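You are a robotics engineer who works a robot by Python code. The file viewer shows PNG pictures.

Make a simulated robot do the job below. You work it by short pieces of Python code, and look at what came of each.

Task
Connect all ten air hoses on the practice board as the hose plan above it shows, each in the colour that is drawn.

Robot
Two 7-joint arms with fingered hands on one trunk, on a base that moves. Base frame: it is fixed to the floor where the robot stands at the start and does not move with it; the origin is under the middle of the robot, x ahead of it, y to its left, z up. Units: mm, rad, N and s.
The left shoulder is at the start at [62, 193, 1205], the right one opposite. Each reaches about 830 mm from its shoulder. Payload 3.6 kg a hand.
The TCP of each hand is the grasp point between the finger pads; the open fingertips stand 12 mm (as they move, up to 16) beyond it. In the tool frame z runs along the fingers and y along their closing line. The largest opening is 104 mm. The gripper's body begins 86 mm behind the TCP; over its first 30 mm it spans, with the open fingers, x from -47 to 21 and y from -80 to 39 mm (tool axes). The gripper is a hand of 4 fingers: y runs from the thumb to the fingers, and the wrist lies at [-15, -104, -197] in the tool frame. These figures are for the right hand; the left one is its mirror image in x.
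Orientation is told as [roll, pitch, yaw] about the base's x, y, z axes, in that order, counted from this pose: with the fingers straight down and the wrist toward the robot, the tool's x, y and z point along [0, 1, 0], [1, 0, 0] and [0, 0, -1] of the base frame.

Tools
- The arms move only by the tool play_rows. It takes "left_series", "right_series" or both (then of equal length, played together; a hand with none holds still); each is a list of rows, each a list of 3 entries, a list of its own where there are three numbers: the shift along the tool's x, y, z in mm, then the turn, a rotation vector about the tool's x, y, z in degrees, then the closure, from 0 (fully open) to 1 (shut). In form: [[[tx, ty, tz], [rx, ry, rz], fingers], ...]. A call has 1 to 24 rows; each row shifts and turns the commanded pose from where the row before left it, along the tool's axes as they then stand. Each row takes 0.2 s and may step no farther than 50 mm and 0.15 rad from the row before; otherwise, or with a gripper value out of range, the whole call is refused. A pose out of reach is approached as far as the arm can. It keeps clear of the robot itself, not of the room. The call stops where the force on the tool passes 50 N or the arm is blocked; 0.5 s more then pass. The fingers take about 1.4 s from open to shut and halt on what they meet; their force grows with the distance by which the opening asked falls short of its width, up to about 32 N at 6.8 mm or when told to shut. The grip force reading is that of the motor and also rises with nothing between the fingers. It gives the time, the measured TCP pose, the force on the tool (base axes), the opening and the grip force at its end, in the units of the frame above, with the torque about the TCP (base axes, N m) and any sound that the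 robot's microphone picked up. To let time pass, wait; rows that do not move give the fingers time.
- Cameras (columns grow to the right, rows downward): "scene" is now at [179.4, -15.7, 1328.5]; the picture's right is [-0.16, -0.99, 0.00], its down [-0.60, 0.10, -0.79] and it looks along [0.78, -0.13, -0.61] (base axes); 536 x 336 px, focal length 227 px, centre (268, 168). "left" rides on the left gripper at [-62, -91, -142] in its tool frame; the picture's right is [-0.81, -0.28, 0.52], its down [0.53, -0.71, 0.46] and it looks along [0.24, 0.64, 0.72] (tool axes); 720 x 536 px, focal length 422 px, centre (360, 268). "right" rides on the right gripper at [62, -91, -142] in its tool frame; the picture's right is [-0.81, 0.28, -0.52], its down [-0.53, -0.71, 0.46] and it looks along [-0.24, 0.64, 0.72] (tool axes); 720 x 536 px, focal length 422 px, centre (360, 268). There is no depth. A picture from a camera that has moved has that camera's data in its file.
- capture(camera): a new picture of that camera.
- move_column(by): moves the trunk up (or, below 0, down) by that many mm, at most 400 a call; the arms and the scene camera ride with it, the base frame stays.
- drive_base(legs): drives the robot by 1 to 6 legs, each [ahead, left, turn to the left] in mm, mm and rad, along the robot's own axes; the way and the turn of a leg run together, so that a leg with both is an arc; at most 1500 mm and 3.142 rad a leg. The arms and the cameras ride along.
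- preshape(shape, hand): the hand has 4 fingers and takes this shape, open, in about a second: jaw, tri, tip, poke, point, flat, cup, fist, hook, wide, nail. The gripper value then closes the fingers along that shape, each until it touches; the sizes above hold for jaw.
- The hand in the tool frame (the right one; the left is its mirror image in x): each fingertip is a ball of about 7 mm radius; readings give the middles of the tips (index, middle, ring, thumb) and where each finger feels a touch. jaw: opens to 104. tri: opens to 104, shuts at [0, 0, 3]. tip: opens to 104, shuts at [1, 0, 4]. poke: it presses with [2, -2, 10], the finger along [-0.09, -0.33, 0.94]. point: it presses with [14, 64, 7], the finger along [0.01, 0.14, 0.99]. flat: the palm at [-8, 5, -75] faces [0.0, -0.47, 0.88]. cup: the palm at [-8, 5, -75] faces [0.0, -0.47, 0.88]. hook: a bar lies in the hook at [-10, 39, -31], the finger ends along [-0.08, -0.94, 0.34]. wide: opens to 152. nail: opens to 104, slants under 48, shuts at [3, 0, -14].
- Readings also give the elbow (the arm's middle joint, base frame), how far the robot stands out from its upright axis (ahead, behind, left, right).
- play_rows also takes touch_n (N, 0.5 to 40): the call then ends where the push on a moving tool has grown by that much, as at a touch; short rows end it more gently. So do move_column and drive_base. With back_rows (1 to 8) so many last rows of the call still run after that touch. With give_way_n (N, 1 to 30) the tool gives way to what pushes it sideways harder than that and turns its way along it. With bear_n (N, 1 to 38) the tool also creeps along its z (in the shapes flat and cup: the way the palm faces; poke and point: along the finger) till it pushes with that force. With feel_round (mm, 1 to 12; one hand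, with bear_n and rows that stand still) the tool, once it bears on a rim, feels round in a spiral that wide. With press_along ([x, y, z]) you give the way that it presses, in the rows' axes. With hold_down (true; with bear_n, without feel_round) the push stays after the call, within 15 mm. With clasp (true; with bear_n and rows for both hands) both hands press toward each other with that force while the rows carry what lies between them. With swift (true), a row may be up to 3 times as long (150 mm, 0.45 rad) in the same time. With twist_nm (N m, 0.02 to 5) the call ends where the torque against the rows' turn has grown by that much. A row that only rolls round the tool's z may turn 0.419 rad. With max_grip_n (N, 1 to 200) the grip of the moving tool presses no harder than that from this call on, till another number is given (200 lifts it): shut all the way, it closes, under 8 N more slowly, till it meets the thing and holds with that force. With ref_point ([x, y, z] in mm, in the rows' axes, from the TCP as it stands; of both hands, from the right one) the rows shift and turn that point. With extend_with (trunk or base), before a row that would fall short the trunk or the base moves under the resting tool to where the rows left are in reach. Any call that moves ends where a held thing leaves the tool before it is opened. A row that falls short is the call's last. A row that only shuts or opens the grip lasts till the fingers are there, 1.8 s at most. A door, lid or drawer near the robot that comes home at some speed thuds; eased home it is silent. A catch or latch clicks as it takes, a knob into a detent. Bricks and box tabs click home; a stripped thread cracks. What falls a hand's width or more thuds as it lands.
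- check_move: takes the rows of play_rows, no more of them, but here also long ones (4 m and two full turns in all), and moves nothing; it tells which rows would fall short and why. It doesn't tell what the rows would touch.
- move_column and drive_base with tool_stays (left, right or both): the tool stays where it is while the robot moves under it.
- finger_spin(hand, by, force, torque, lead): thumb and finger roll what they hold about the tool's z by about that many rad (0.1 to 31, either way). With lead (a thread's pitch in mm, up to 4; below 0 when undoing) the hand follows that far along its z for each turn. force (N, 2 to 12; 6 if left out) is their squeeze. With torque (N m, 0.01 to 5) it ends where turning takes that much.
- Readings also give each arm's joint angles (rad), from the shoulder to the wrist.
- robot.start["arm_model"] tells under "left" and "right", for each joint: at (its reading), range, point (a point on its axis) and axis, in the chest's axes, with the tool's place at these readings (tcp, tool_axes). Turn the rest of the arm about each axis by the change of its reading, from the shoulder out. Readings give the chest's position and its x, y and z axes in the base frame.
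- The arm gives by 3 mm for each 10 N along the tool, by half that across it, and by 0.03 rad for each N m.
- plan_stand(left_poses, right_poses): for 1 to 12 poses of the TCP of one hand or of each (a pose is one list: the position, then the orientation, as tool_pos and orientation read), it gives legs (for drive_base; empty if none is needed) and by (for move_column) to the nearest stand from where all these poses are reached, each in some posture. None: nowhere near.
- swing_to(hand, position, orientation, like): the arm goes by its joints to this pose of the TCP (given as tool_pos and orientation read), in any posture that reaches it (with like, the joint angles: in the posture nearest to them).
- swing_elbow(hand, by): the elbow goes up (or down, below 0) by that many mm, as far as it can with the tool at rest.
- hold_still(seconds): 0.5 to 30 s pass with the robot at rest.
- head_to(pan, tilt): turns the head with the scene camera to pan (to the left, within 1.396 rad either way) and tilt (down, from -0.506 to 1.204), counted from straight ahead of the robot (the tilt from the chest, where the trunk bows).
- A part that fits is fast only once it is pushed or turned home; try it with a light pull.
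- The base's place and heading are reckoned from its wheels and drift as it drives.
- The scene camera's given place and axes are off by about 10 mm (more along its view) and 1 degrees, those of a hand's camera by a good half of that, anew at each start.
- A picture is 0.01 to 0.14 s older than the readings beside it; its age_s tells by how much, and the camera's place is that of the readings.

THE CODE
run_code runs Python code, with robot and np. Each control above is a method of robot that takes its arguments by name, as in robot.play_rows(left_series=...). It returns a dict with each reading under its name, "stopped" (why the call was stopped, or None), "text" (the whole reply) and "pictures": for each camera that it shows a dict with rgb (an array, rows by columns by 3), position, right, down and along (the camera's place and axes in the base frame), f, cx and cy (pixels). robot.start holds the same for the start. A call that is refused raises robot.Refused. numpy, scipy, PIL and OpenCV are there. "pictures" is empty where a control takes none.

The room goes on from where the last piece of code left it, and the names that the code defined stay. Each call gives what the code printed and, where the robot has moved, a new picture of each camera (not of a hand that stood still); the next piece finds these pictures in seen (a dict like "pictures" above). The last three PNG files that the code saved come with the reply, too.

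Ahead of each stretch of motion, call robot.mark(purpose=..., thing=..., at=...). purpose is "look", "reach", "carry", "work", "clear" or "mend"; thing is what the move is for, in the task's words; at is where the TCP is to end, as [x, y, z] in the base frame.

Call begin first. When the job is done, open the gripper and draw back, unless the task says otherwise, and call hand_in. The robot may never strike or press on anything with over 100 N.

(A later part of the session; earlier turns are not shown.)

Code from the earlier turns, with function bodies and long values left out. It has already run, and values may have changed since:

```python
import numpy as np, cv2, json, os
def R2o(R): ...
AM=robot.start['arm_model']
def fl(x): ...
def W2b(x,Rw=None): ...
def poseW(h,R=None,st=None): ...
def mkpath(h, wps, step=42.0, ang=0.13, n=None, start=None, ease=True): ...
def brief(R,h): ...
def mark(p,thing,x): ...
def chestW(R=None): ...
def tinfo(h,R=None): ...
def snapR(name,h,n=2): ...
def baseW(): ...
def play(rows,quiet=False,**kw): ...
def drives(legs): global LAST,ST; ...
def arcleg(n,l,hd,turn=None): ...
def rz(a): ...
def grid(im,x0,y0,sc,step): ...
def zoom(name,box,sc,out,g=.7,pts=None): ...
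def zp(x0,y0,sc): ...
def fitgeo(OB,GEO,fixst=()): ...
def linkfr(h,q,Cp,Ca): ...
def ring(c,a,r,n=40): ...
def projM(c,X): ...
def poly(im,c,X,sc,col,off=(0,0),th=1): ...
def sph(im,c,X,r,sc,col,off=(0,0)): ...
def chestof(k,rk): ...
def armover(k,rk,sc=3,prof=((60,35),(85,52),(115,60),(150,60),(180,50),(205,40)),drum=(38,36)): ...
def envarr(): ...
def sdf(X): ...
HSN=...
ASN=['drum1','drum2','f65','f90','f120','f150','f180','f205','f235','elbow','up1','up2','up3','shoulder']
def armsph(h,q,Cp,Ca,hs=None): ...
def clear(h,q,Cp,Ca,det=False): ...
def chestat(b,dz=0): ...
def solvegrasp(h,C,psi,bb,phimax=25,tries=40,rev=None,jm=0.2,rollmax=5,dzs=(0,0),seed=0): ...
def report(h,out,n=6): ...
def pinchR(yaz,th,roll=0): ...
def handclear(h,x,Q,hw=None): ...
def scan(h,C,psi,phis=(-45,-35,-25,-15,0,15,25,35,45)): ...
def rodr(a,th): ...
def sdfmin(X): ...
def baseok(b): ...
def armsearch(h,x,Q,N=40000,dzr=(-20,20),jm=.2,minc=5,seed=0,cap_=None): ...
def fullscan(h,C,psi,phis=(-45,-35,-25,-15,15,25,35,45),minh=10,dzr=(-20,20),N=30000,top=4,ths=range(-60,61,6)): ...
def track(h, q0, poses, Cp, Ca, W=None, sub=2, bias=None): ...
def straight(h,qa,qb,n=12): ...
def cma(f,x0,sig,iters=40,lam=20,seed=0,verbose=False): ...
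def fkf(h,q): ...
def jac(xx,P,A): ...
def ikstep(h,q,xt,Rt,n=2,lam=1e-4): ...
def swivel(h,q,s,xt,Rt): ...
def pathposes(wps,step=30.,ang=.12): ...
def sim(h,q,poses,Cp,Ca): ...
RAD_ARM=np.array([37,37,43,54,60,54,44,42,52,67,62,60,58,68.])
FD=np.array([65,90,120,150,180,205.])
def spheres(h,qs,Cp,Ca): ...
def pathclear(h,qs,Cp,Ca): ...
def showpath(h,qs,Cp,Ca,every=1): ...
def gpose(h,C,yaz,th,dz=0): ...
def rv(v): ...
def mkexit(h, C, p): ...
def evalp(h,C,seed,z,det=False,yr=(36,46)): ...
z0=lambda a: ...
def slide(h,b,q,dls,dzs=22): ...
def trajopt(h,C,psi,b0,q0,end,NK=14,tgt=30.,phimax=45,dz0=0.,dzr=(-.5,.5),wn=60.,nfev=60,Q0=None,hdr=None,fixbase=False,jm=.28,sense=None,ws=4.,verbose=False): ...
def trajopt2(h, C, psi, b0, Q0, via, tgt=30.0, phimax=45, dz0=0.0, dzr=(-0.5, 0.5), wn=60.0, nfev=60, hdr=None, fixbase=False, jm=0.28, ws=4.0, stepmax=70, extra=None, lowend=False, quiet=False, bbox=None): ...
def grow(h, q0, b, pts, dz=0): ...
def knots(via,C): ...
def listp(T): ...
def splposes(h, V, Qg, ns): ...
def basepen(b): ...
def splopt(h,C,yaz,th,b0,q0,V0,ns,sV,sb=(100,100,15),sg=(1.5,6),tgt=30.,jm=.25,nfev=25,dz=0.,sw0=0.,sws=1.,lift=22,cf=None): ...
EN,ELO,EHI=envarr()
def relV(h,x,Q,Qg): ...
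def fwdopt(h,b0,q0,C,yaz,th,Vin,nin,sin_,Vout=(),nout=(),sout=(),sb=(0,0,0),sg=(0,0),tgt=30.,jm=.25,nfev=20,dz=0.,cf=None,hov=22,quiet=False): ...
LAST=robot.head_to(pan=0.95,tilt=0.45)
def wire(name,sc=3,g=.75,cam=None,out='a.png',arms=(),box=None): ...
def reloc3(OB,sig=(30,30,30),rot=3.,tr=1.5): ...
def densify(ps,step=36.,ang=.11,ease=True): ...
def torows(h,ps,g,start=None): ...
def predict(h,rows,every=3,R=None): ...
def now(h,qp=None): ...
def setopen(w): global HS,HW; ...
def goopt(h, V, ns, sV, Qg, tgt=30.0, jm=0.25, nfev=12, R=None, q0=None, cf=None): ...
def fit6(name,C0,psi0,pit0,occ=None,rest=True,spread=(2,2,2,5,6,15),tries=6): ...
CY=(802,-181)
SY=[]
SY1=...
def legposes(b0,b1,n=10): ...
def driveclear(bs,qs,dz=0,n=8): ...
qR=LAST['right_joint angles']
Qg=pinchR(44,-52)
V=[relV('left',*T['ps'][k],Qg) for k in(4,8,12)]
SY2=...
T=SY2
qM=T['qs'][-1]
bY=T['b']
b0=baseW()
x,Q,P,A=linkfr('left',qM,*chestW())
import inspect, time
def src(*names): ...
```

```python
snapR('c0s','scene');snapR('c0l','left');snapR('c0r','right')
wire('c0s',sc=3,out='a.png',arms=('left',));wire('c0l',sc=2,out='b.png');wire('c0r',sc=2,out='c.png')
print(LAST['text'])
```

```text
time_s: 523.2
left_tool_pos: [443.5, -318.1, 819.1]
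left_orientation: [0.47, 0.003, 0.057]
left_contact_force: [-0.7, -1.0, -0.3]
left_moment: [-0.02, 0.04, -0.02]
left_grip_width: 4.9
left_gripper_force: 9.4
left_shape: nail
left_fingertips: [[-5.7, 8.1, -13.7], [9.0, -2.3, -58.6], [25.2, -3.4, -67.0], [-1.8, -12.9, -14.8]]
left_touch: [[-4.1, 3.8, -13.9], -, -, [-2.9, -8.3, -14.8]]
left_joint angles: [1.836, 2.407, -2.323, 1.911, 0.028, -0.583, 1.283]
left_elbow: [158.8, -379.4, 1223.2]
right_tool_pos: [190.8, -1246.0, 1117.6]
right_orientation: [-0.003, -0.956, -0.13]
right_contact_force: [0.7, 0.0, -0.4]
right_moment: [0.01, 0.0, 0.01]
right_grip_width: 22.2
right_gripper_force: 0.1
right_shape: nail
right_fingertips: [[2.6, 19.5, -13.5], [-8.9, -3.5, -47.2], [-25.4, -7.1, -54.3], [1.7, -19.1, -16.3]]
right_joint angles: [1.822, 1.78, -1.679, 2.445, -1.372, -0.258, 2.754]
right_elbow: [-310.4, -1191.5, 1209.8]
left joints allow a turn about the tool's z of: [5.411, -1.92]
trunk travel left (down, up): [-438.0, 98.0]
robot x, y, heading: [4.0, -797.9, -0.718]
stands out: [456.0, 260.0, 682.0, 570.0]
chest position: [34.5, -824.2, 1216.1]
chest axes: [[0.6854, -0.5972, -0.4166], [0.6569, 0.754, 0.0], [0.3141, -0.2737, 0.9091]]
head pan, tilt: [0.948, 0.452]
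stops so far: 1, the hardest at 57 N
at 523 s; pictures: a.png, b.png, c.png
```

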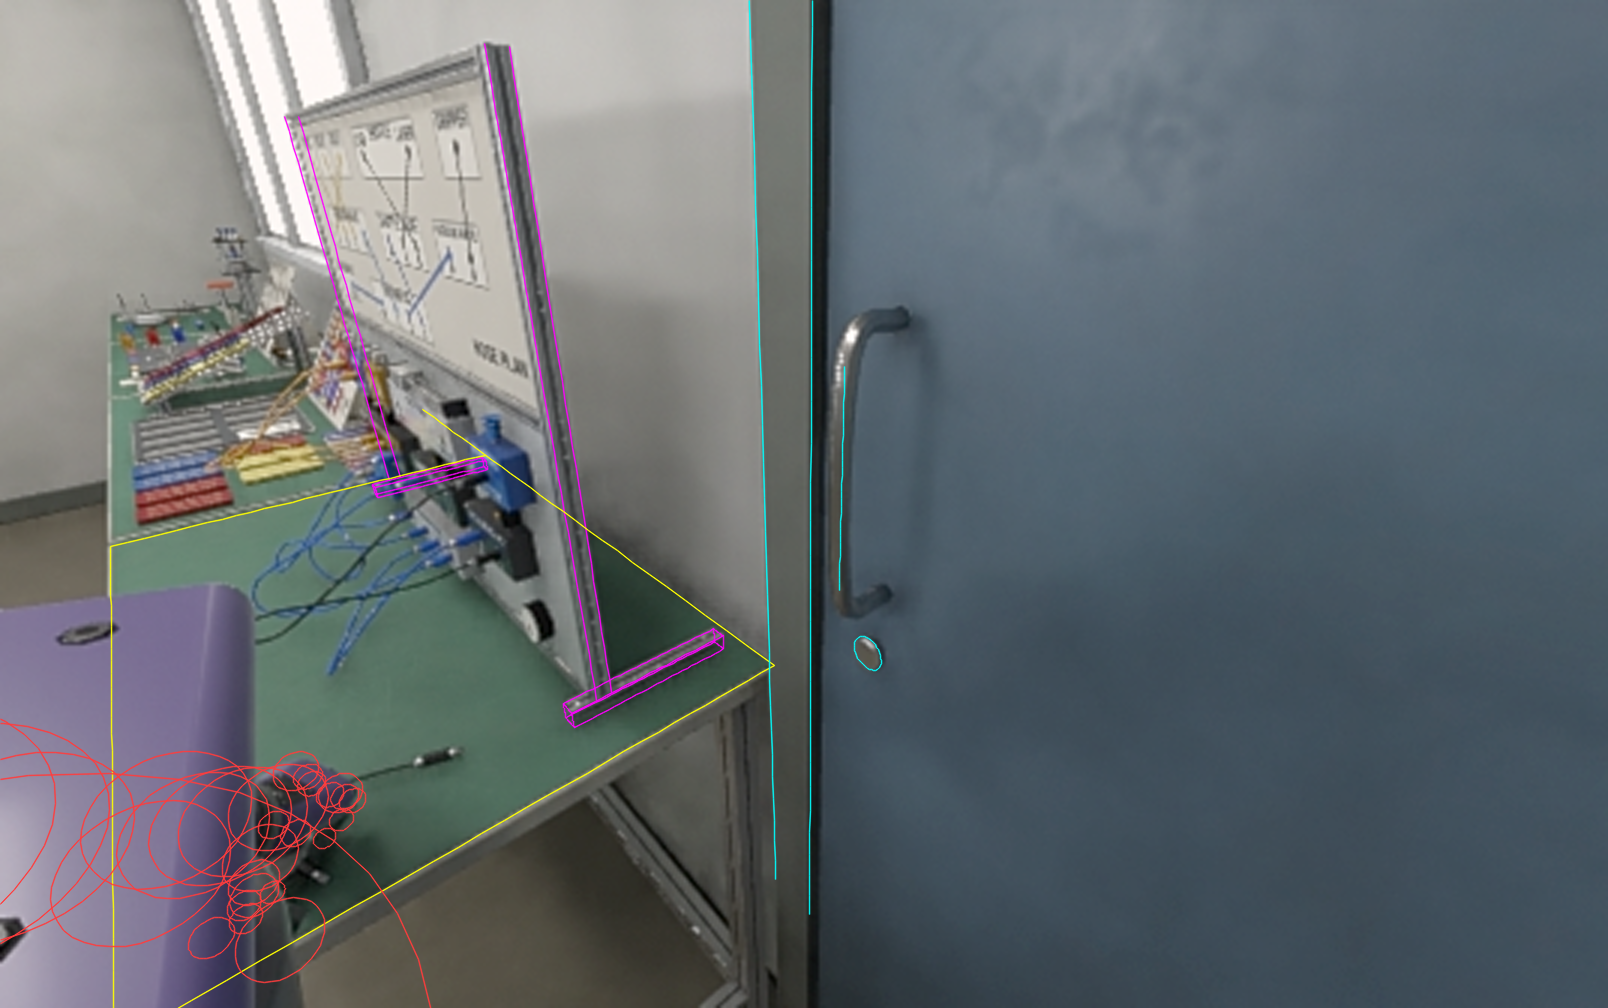

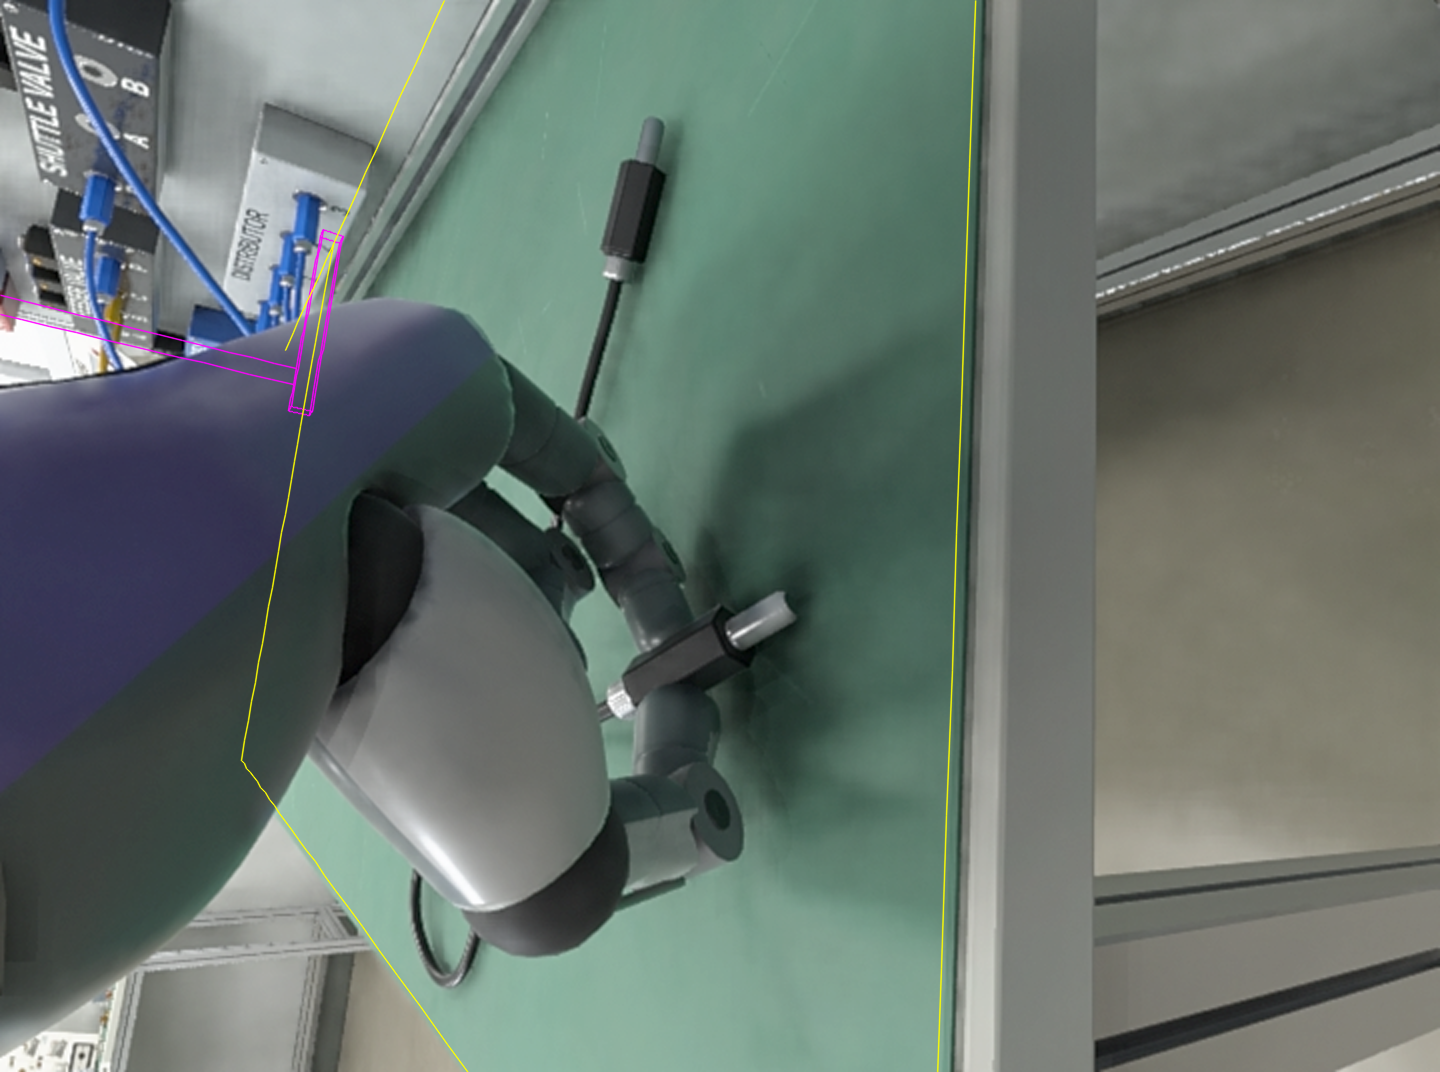

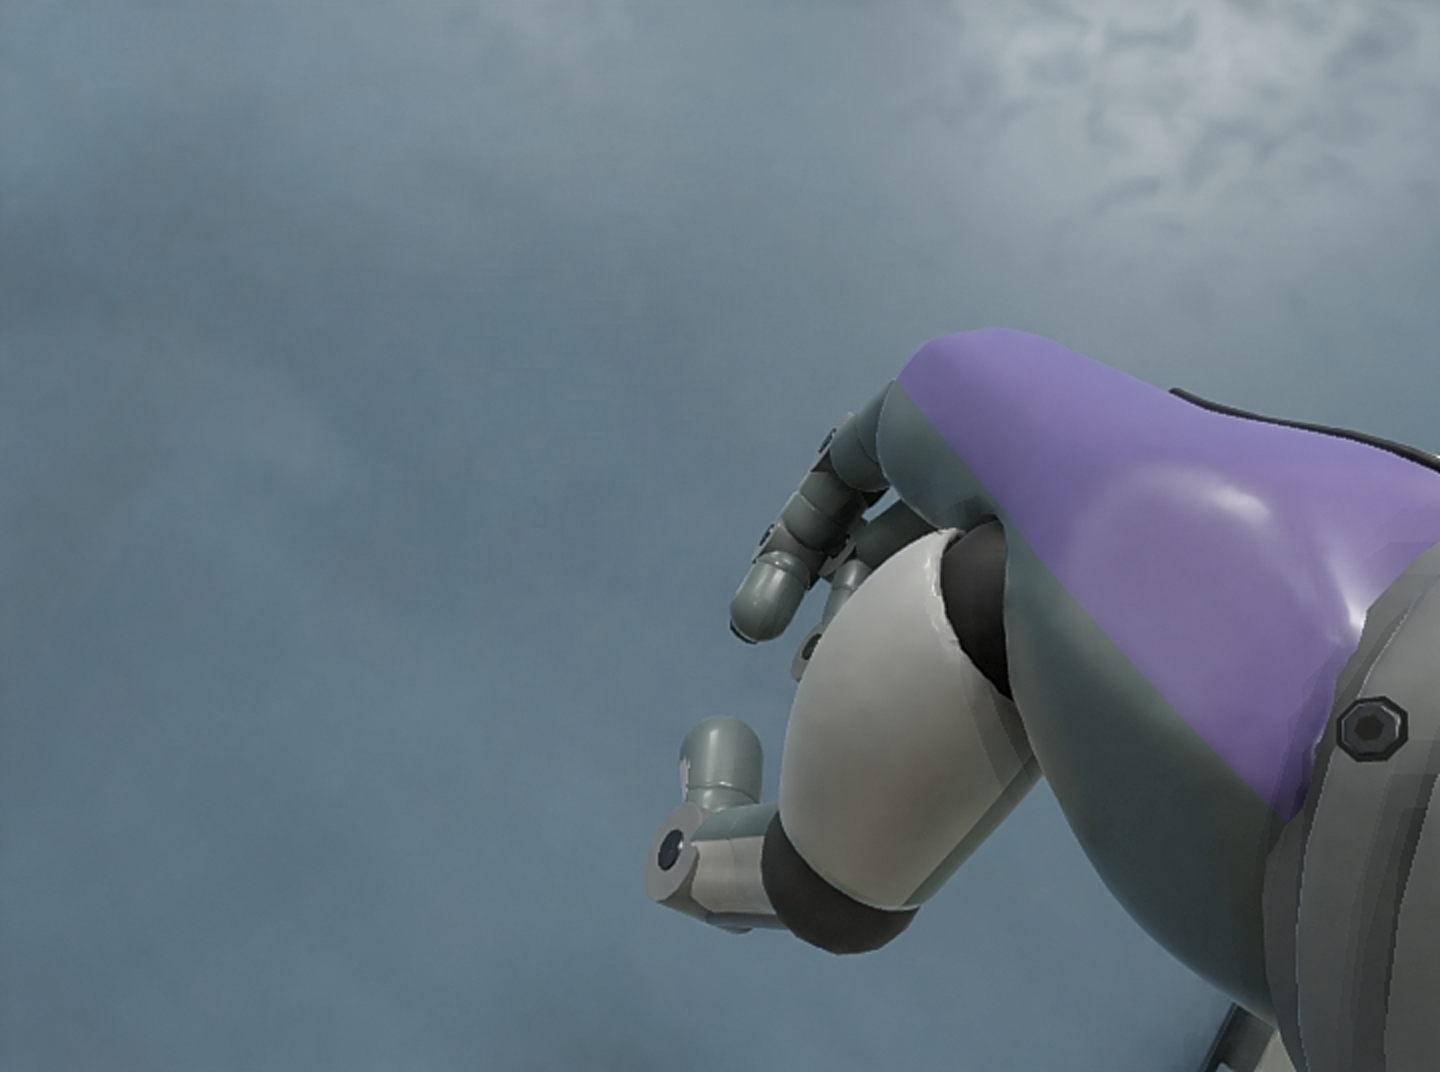

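```python
setopen(36)
showpath('left',SY2['qs'],SY2['Cp'],SY2['Ca'])
print(HSN,ASN,RAD_ARM,FD)
print(np.array(AM['left']['range']).round(2))
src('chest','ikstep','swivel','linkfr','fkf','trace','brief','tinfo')
```

```text
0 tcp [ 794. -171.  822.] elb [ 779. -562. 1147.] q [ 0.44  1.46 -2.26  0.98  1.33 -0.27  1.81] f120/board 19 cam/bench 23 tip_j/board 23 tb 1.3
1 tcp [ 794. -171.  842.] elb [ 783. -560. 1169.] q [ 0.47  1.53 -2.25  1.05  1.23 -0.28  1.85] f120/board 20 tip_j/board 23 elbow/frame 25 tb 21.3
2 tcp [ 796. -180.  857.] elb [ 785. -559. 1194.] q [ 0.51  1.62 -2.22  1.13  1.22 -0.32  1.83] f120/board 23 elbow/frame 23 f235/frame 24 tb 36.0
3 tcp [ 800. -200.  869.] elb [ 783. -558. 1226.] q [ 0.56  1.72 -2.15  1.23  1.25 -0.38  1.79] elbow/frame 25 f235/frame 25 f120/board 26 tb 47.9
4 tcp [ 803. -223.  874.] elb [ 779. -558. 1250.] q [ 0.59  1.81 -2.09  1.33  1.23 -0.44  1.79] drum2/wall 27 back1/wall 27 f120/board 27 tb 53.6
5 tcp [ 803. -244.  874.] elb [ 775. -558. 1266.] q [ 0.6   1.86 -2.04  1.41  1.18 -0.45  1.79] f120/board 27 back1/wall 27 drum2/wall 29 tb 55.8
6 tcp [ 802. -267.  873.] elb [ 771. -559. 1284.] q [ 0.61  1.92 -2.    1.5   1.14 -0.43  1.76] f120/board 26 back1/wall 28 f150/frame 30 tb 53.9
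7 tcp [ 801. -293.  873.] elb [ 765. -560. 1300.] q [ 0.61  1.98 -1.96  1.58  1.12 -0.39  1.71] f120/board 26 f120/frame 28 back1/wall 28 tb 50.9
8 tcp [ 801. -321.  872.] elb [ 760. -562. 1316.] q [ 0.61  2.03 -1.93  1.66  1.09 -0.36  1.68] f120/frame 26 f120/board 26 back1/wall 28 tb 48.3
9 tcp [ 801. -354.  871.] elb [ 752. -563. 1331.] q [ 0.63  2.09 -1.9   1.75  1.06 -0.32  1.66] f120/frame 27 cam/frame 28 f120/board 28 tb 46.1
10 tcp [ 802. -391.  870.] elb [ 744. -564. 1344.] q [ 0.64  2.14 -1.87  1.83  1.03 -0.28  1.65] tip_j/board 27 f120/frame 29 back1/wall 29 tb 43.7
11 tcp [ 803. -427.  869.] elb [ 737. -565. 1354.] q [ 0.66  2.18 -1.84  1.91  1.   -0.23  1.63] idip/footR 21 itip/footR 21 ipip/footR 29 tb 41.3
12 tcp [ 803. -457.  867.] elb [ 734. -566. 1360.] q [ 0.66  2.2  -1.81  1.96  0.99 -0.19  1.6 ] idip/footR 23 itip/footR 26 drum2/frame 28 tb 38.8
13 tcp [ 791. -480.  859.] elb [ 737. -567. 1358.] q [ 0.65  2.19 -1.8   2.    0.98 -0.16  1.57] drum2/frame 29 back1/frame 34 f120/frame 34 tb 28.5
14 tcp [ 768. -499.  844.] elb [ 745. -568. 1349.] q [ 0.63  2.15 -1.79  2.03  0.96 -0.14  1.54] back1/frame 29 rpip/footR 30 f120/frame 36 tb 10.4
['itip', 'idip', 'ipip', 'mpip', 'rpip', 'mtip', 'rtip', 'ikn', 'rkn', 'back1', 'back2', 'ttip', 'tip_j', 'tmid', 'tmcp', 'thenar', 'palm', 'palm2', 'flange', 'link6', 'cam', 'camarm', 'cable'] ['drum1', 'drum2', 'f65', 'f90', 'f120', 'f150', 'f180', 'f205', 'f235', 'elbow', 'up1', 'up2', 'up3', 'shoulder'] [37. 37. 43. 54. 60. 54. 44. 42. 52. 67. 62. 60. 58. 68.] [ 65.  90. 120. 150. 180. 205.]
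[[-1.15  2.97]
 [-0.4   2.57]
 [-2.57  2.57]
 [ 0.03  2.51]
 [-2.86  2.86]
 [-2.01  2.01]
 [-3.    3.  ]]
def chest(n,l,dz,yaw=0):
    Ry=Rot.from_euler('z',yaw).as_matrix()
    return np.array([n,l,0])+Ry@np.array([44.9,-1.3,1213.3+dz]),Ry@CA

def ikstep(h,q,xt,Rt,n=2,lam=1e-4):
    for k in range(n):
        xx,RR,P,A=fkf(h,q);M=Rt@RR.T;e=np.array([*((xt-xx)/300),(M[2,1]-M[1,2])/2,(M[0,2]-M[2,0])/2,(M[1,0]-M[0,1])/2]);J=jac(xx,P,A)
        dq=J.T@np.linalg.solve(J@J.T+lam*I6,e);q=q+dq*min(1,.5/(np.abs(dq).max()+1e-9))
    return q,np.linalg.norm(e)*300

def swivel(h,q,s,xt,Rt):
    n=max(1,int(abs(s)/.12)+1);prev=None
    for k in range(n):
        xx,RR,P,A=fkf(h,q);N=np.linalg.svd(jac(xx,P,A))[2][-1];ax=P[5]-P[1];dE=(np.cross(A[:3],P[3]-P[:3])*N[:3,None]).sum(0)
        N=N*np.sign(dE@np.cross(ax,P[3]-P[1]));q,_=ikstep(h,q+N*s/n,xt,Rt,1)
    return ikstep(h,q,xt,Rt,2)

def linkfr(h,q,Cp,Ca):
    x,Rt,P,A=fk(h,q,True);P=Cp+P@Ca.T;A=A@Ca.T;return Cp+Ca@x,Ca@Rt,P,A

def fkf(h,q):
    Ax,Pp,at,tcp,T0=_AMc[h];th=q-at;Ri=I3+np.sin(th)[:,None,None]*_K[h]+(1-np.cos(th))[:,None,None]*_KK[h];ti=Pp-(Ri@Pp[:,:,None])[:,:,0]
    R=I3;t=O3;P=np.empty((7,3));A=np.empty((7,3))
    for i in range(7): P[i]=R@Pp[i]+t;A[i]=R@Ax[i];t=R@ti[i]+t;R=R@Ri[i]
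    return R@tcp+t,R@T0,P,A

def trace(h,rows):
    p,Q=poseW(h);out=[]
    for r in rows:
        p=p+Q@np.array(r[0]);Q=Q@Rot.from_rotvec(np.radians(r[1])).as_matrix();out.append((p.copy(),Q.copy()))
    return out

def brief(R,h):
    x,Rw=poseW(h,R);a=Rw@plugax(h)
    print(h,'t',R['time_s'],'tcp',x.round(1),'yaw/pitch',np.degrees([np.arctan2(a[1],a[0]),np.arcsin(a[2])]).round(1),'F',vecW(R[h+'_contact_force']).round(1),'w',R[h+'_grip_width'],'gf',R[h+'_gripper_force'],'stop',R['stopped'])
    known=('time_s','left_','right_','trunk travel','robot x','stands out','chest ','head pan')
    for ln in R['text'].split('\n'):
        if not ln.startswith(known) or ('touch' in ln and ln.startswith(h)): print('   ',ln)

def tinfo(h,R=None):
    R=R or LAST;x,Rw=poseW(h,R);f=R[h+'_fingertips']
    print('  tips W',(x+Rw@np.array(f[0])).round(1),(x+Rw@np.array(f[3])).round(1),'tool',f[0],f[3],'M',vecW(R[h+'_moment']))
at 523 s; pictures: none, as the robot has not moved
```

```python
h='left';Cp,Ca=SY2['Cp'],SY2['Ca']
V=SY2['V'].copy();V[-1,:3]=[778,-505,888];V[-2,2]=884
ps=splposes(h,V,SY2['Qg'],SY2['ns']);qs,er=sim(h,SY2['qs'][0],ps,Cp,Ca);showpath(h,qs[10:],Cp,Ca);qM2=qs[-1]
# lift from present pose
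x,Q=poseW(h);print(x,Q.round(2))
rowsL=[[[0,0,0],[0,0,0],.72]]+mkpath(h,[(x+[0,-4,70],Q,.65)])
qL=predict(h,rowsL,every=1)[-1]
Cp0,Ca0=chestW();qq=np.linspace(qL,qM2,9);showpath(h,qq,Cp0,Ca0)
b0=baseW();print(b0)
qR=np.array(LAST['right_joint angles'])
driveclear([b0,bY+[-60,-60,0],bY],{'left':qM2,'right':qR})
driveclear([b0,bY],{'left':qM2,'right':qR})
```

```text
0 tcp [ 802. -390.  871.] elb [ 744. -565. 1345.] q [ 0.64  2.14 -1.87  1.83  1.03 -0.27  1.64] tip_j/board 27 f120/frame 29 back1/wall 29 tb 45.0
1 tcp [ 803. -426.  871.] elb [ 737. -566. 1356.] q [ 0.65  2.18 -1.83  1.91  1.01 -0.23  1.62] idip/footR 23 itip/footR 24 back1/wall 29 tb 44.0
2 tcp [ 803. -457.  872.] elb [ 734. -569. 1364.] q [ 0.64  2.21 -1.8   1.96  1.01 -0.18  1.59] idip/footR 27 drum2/frame 28 back1/wall 29 tb 43.5
3 tcp [ 792. -481.  873.] elb [ 739. -580. 1370.] q [ 0.58  2.23 -1.76  2.02  1.03 -0.12  1.55] drum2/frame 28 f120/frame 32 back1/frame 33 tb 42.8
4 tcp [ 770. -501.  876.] elb [ 752. -598. 1375.] q [ 0.45  2.24 -1.7   2.07  1.05 -0.04  1.5 ] back1/frame 26 f120/frame 31 drum2/frame 33 tb 42.0
[ 433.55 -428.46  819.1 ] [[-0.54  0.79 -0.28]
 [ 0.71  0.61  0.36]
 [ 0.45 -0.   -0.89]]
0 tcp [ 433. -428.  819.] elb [ 232. -640. 1222.] q [ 1.84  2.41 -2.32  1.91  0.03 -0.58  1.28] palm2/bench 89 itip/bench 99 ikn/bench 99 tb 4.4
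1 tcp [ 433. -429.  837.] elb [ 231. -642. 1239.] q [ 1.77  2.42 -2.26  1.95  0.06 -0.58  1.28] back2/loopK 92 rkn/loopK 96 rpip/bench 99 tb 21.9
2 tcp [ 433. -431.  872.] elb [ 231. -649. 1271.] q [ 1.64  2.46 -2.15  2.03  0.14 -0.57  1.26] rpip/loopK 78 rkn/loopK 80 back2/loopK 84 tb 56.9
3 tcp [ 434. -432.  889.] elb [ 231. -654. 1288.] q [ 1.58  2.48 -2.09  2.06  0.18 -0.56  1.26] rpip/loopK 70 rkn/loopK 76 back2/loopK 85 tb 74.4
  least clearance 70.7 rail 188.8 bench 89.5 joint margin 0.08 err 3.8
0 tcp [ 434. -431.  890.] elb [ 232. -653. 1289.] q [ 1.58  2.48 -2.09  2.06  0.18 -0.56  1.26] rpip/loopK 69 rkn/loopK 75 mpip/loopK 84 tb 75.7
1 tcp [ 428. -441.  893.] elb [ 253. -648. 1316.] q [ 1.44  2.45 -2.05  2.06  0.29 -0.49  1.29] rpip/loopK 74 rkn/loopK 78 back2/loopK 86 tb 78.4
2 tcp [ 422. -453.  895.] elb [ 277. -643. 1339.] q [ 1.3   2.42 -2.    2.06  0.4  -0.43  1.32] rpip/loopK 82 rkn/loopK 84 back2/loopK 90 tb 77.6
3 tcp [ 418. -466.  895.] elb [ 303. -639. 1357.] q [ 1.16  2.39 -1.95  2.07  0.51 -0.36  1.35] rpip/loopK 92 rkn/loopK 92 back2/loopK 95 tb 75.3
4 tcp [ 414. -481.  894.] elb [ 332. -636. 1371.] q [ 1.01  2.36 -1.9   2.07  0.61 -0.3   1.38] itip/bench 99 idip/bench 99 rtip/bench 99 tb 71.4
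5 tcp [ 409. -496.  892.] elb [ 361. -633. 1380.] q [ 0.87  2.33 -1.85  2.07  0.72 -0.23  1.41] itip/bench 99 mpip/bench 99 rkn/bench 99 tb 66.2
6 tcp [ 404. -512.  888.] elb [ 390. -631. 1384.] q [ 0.73  2.3  -1.8   2.07  0.83 -0.17  1.44] itip/bench 99 mtip/bench 99 idip/bench 99 tb 59.9
7 tcp [ 399. -528.  884.] elb [ 418. -628. 1383.] q [ 0.59  2.27 -1.75  2.07  0.94 -0.1   1.47] itip/bench 99 mtip/bench 99 idip/bench 99 tb 52.6
8 tcp [ 392. -544.  879.] elb [ 445. -626. 1378.] q [ 0.45  2.24 -1.7   2.07  1.05 -0.04  1.5 ] itip/bench 99 mtip/bench 99 rtip/bench 99 tb 45.8
[  341.6 -1072.6    -6.8]
[ 301. -897.  -52.] 99 l:itip/bench | 99 l:itip/bench | 99 l:itip/bench | 99 l:itip/bench | 95 l:ipip/footR | 68 l:back2/board | 51 l:back2/board | 64 l:rpip/board | 53 l:f120/handle | 
[ 361. -837.  -52.] 53 l:f120/handle | 52 l:f120/handle | 51 l:f120/handle | 51 l:f120/handle | 49 l:back1/frame | 41 l:back1/frame | 34 l:back1/frame | 29 l:back1/frame | 26 l:back1/frame BASE2 | 
[ 361. -837.  -52.] 99 l:itip/bench | 99 l:itip/bench | 99 l:itip/bench | 99 l:itip/bench | 59 l:ipip/footR | 20 l:back2/board | -2 l:rpip/board | 29 l:rtip/board | 26 l:back1/frame BASE2 |
at 523 s; pictures: none, as the robot has not moved
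```

```python
h='left';x,Q=poseW(h)
mark('clear','black hose',x+[0,-4,58])
R=play({h:[[[0,0,0],[0,0,0],.72]]+mkpath(h,[(x+[0,-4,58],Q,.65)])});tinfo(h)
Cp0,Ca0=chestW();xe,Qe,_,_=linkfr(h,qM2,Cp0,Ca0);xb,Rb=W2b(xe,Qe)
mark('reach','yellow hose behind the board',np.array([802,-181,828.]))
R=robot.swing_to(hand=h,position=fl(xb),orientation=fl(R2o(Rb)),like=fl(qM2));LAST=R;brief(R,h);now(h,qM2)
snapR('c1s','scene');snapR('c1l','left')
wire('c1s',sc=2,out='a.png',arms=('left',));wire('c1l',sc=1,out='b.png')
```

```text
left t 525.2 tcp [ 434.3 -432.3  878. ] yaw/pitch [-52.6 -55.2] F [-0.9 -1.5  0.1] w 35.9 gf 0.1 stop None
    left joints allow a turn about the tool's z of: [5.411, -1.745]
    stops so far: 1, the hardest at 57 N
  tips W [ 459.3 -422.9  888.6] [ 418.2 -454.3  891.1] tool [-2.1, 25.5, -13.1] [-0.8, -26.2, -15.0] M [ 0.02 -0.03  0.01]
left t 527.6 tcp [ 393.  -544.2  878.1] yaw/pitch [-53.5 -34.5] F [-0.5 -0.3  0.2] w 35.9 gf 0.0 stop None
    stops so far: 1, the hardest at 57 N
0 tcp [ 394. -543.  877.] elb [ 446. -625. 1376.] q [ 0.45  2.24 -1.7   2.07  1.02 -0.04  1.52] itip/bench 99 mtip/bench 99 rtip/bench 99 tb 43.9
  joints - predicted [ 0.   -0.    0.   -0.   -0.03 -0.    0.03] elbow off 0.8
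at 528 s; pictures: scene, left, a.png, b.png
```

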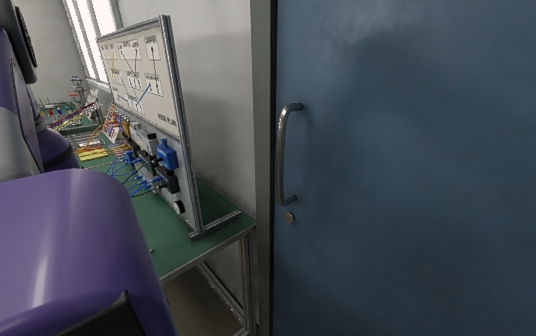

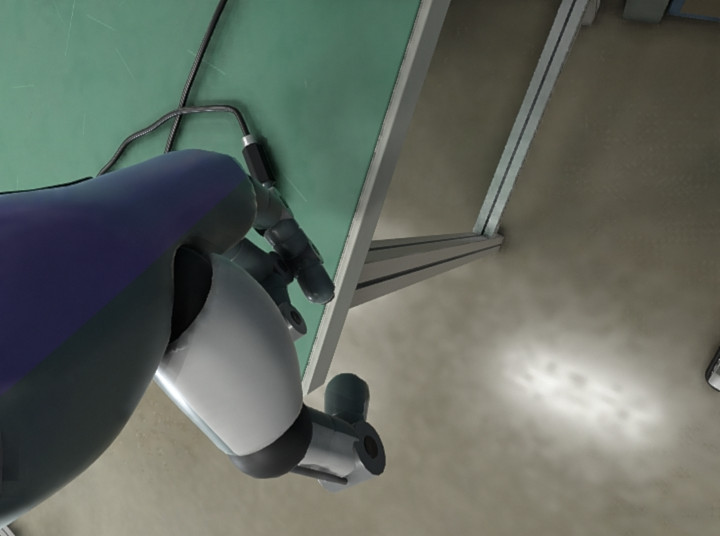

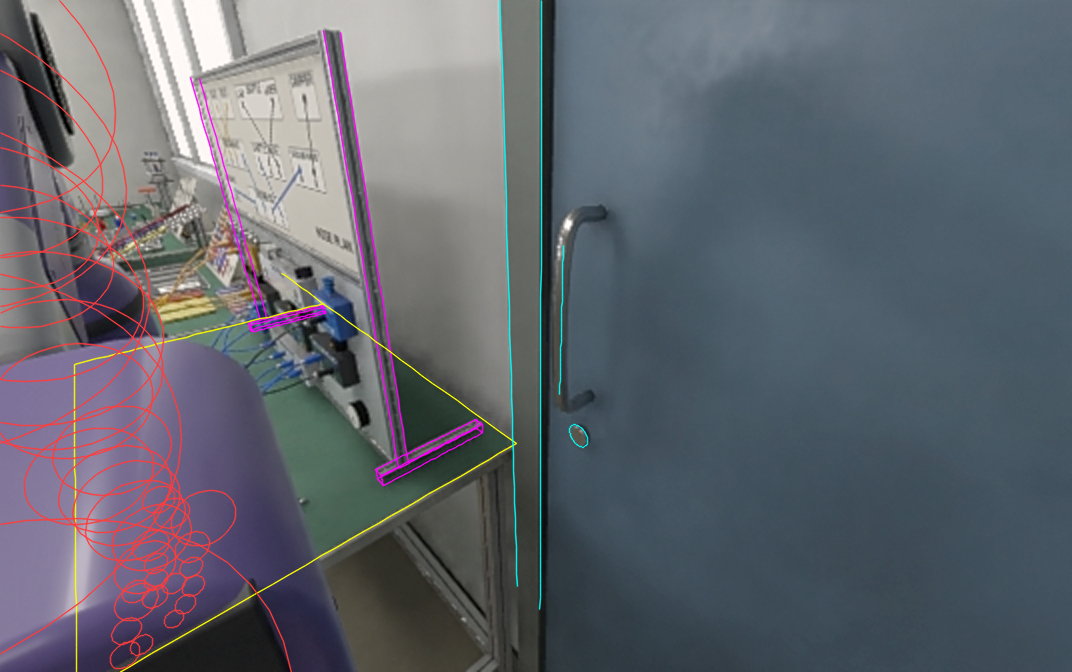

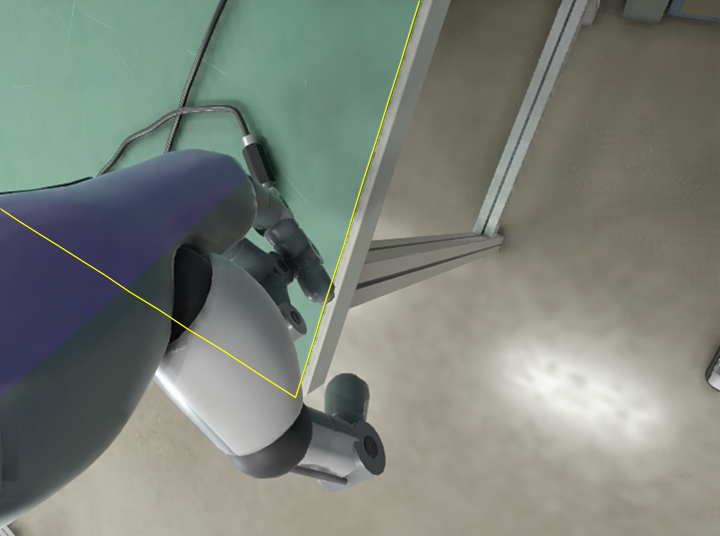

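```python
b1=bY+[-60,-60,0]
qR=np.array(LAST['right_joint angles']);qLn=np.array(LAST['left_joint angles'])
driveclear([baseW(),b1],{'left':qLn,'right':qR},n=12)
R=drives([arcleg(*b1)]);brief(R,'left');now('left')
snapR('c2s','scene');snapR('c2l','left')
wire('c2s',sc=3,out='a.png',arms=());wire('c2l',sc=2,out='b.png')
```

```text
[ 301. -897.  -52.] 99 l:itip/bench | 99 l:itip/bench | 99 l:itip/bench | 99 l:itip/bench | 99 l:itip/bench | 99 l:itip/bench | 94 l:ipip/footR | 78 l:back2/board | 59 l:back2/board | 51 l:back2/board | 58 l:rpip/board | 71 l:rpip/board | 53 l:f120/handle | 
drive None [ 295.5 -896.4  -52.7]
left t 530.1 tcp [ 714.4 -566.9  878.7] yaw/pitch [-99.6 -34.6] F [ 0.2 -0.2 -0.1] w 35.9 gf 0.0 stop None
    stops so far: 1, the hardest at 57 N
0 tcp [ 715. -566.  878.] elb [ 692. -662. 1377.] q [ 0.45  2.24 -1.7   2.07  1.02 -0.04  1.52] f120/handle 49 f150/handle 55 f90/handle 56 tb 74.3
at 530 s; pictures: scene, right, left, a.png, b.png
```

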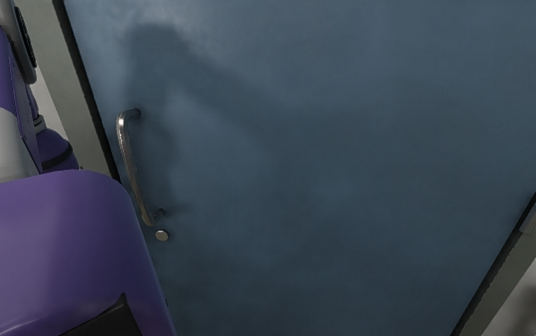

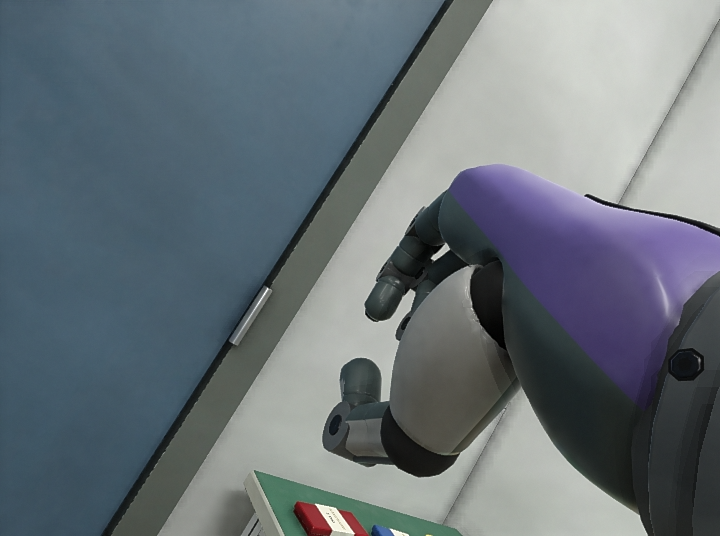

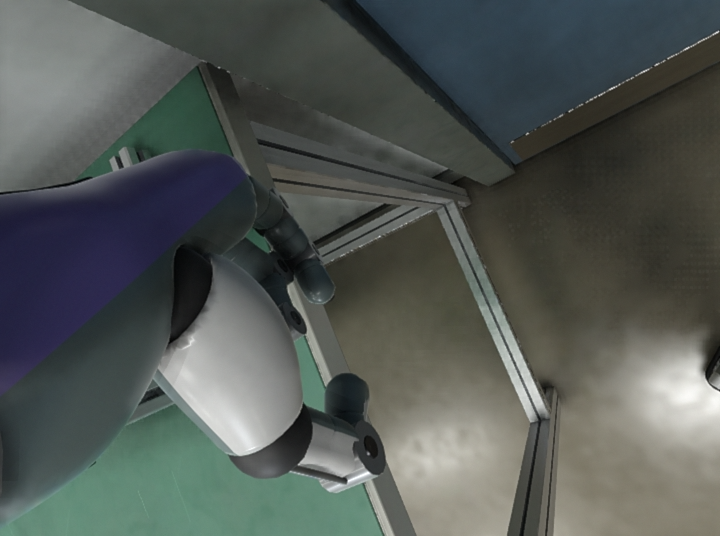

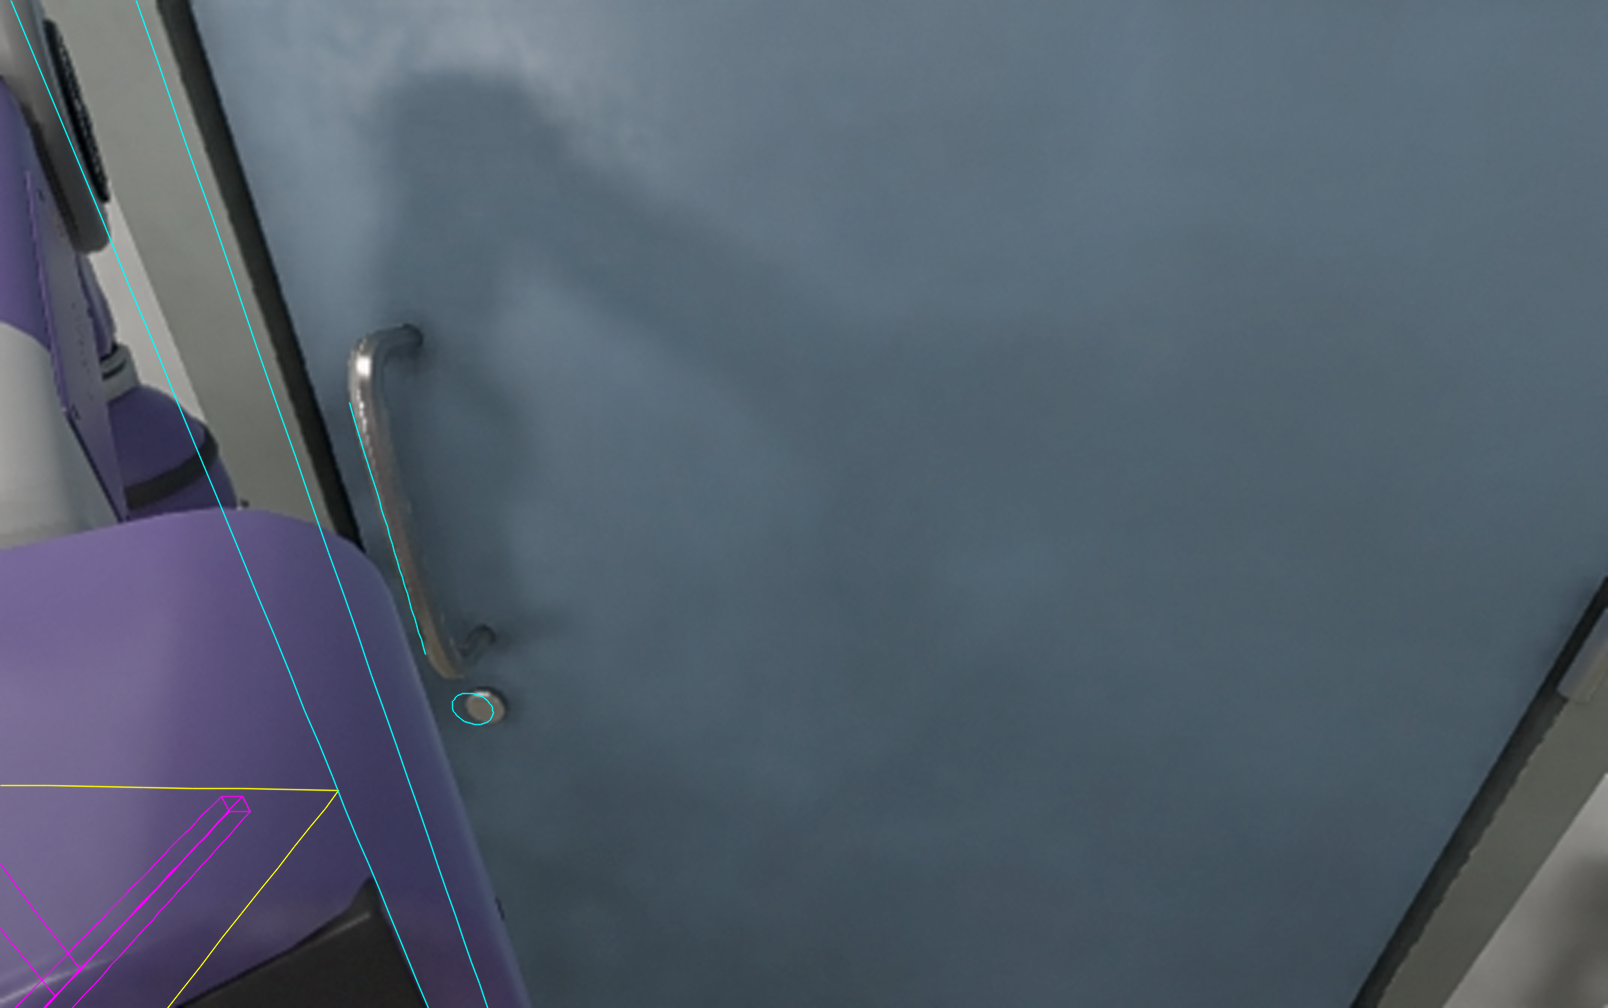

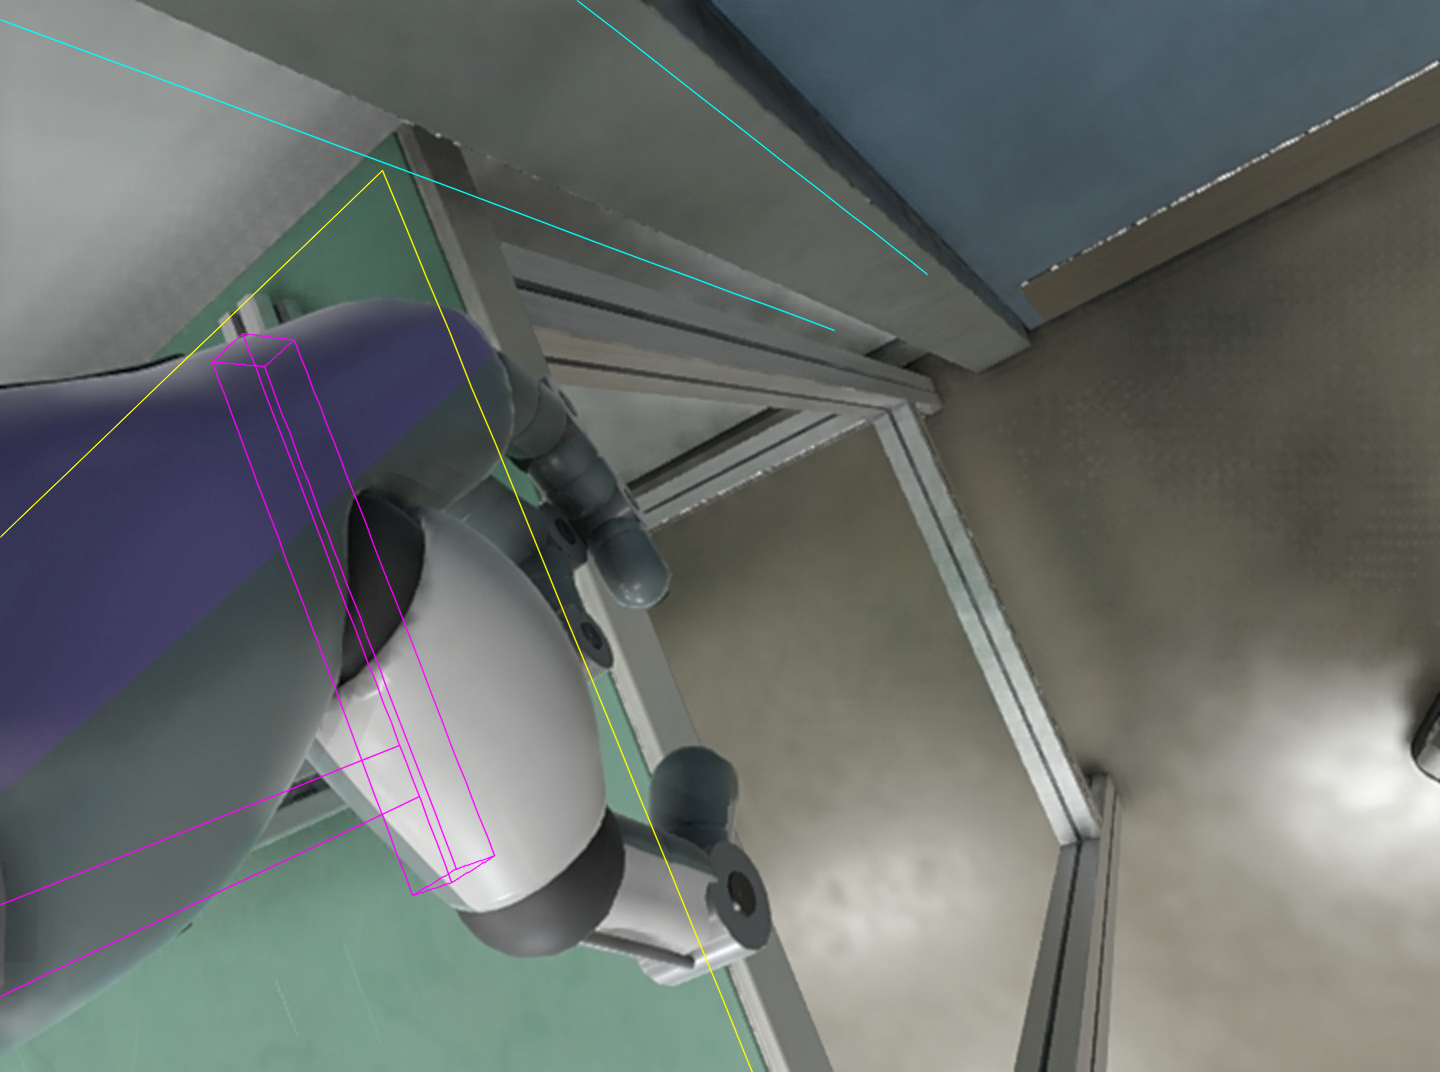

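```python
zoom('c2l',(60,30,260,180),6,'a.png');zoom('c2l',(280,300,440,536),5,'b.png');zoom('c2s',(20,0,200,250),5,'c.png')
```

```text
at 530 s; pictures: a.png, b.png, c.png
```

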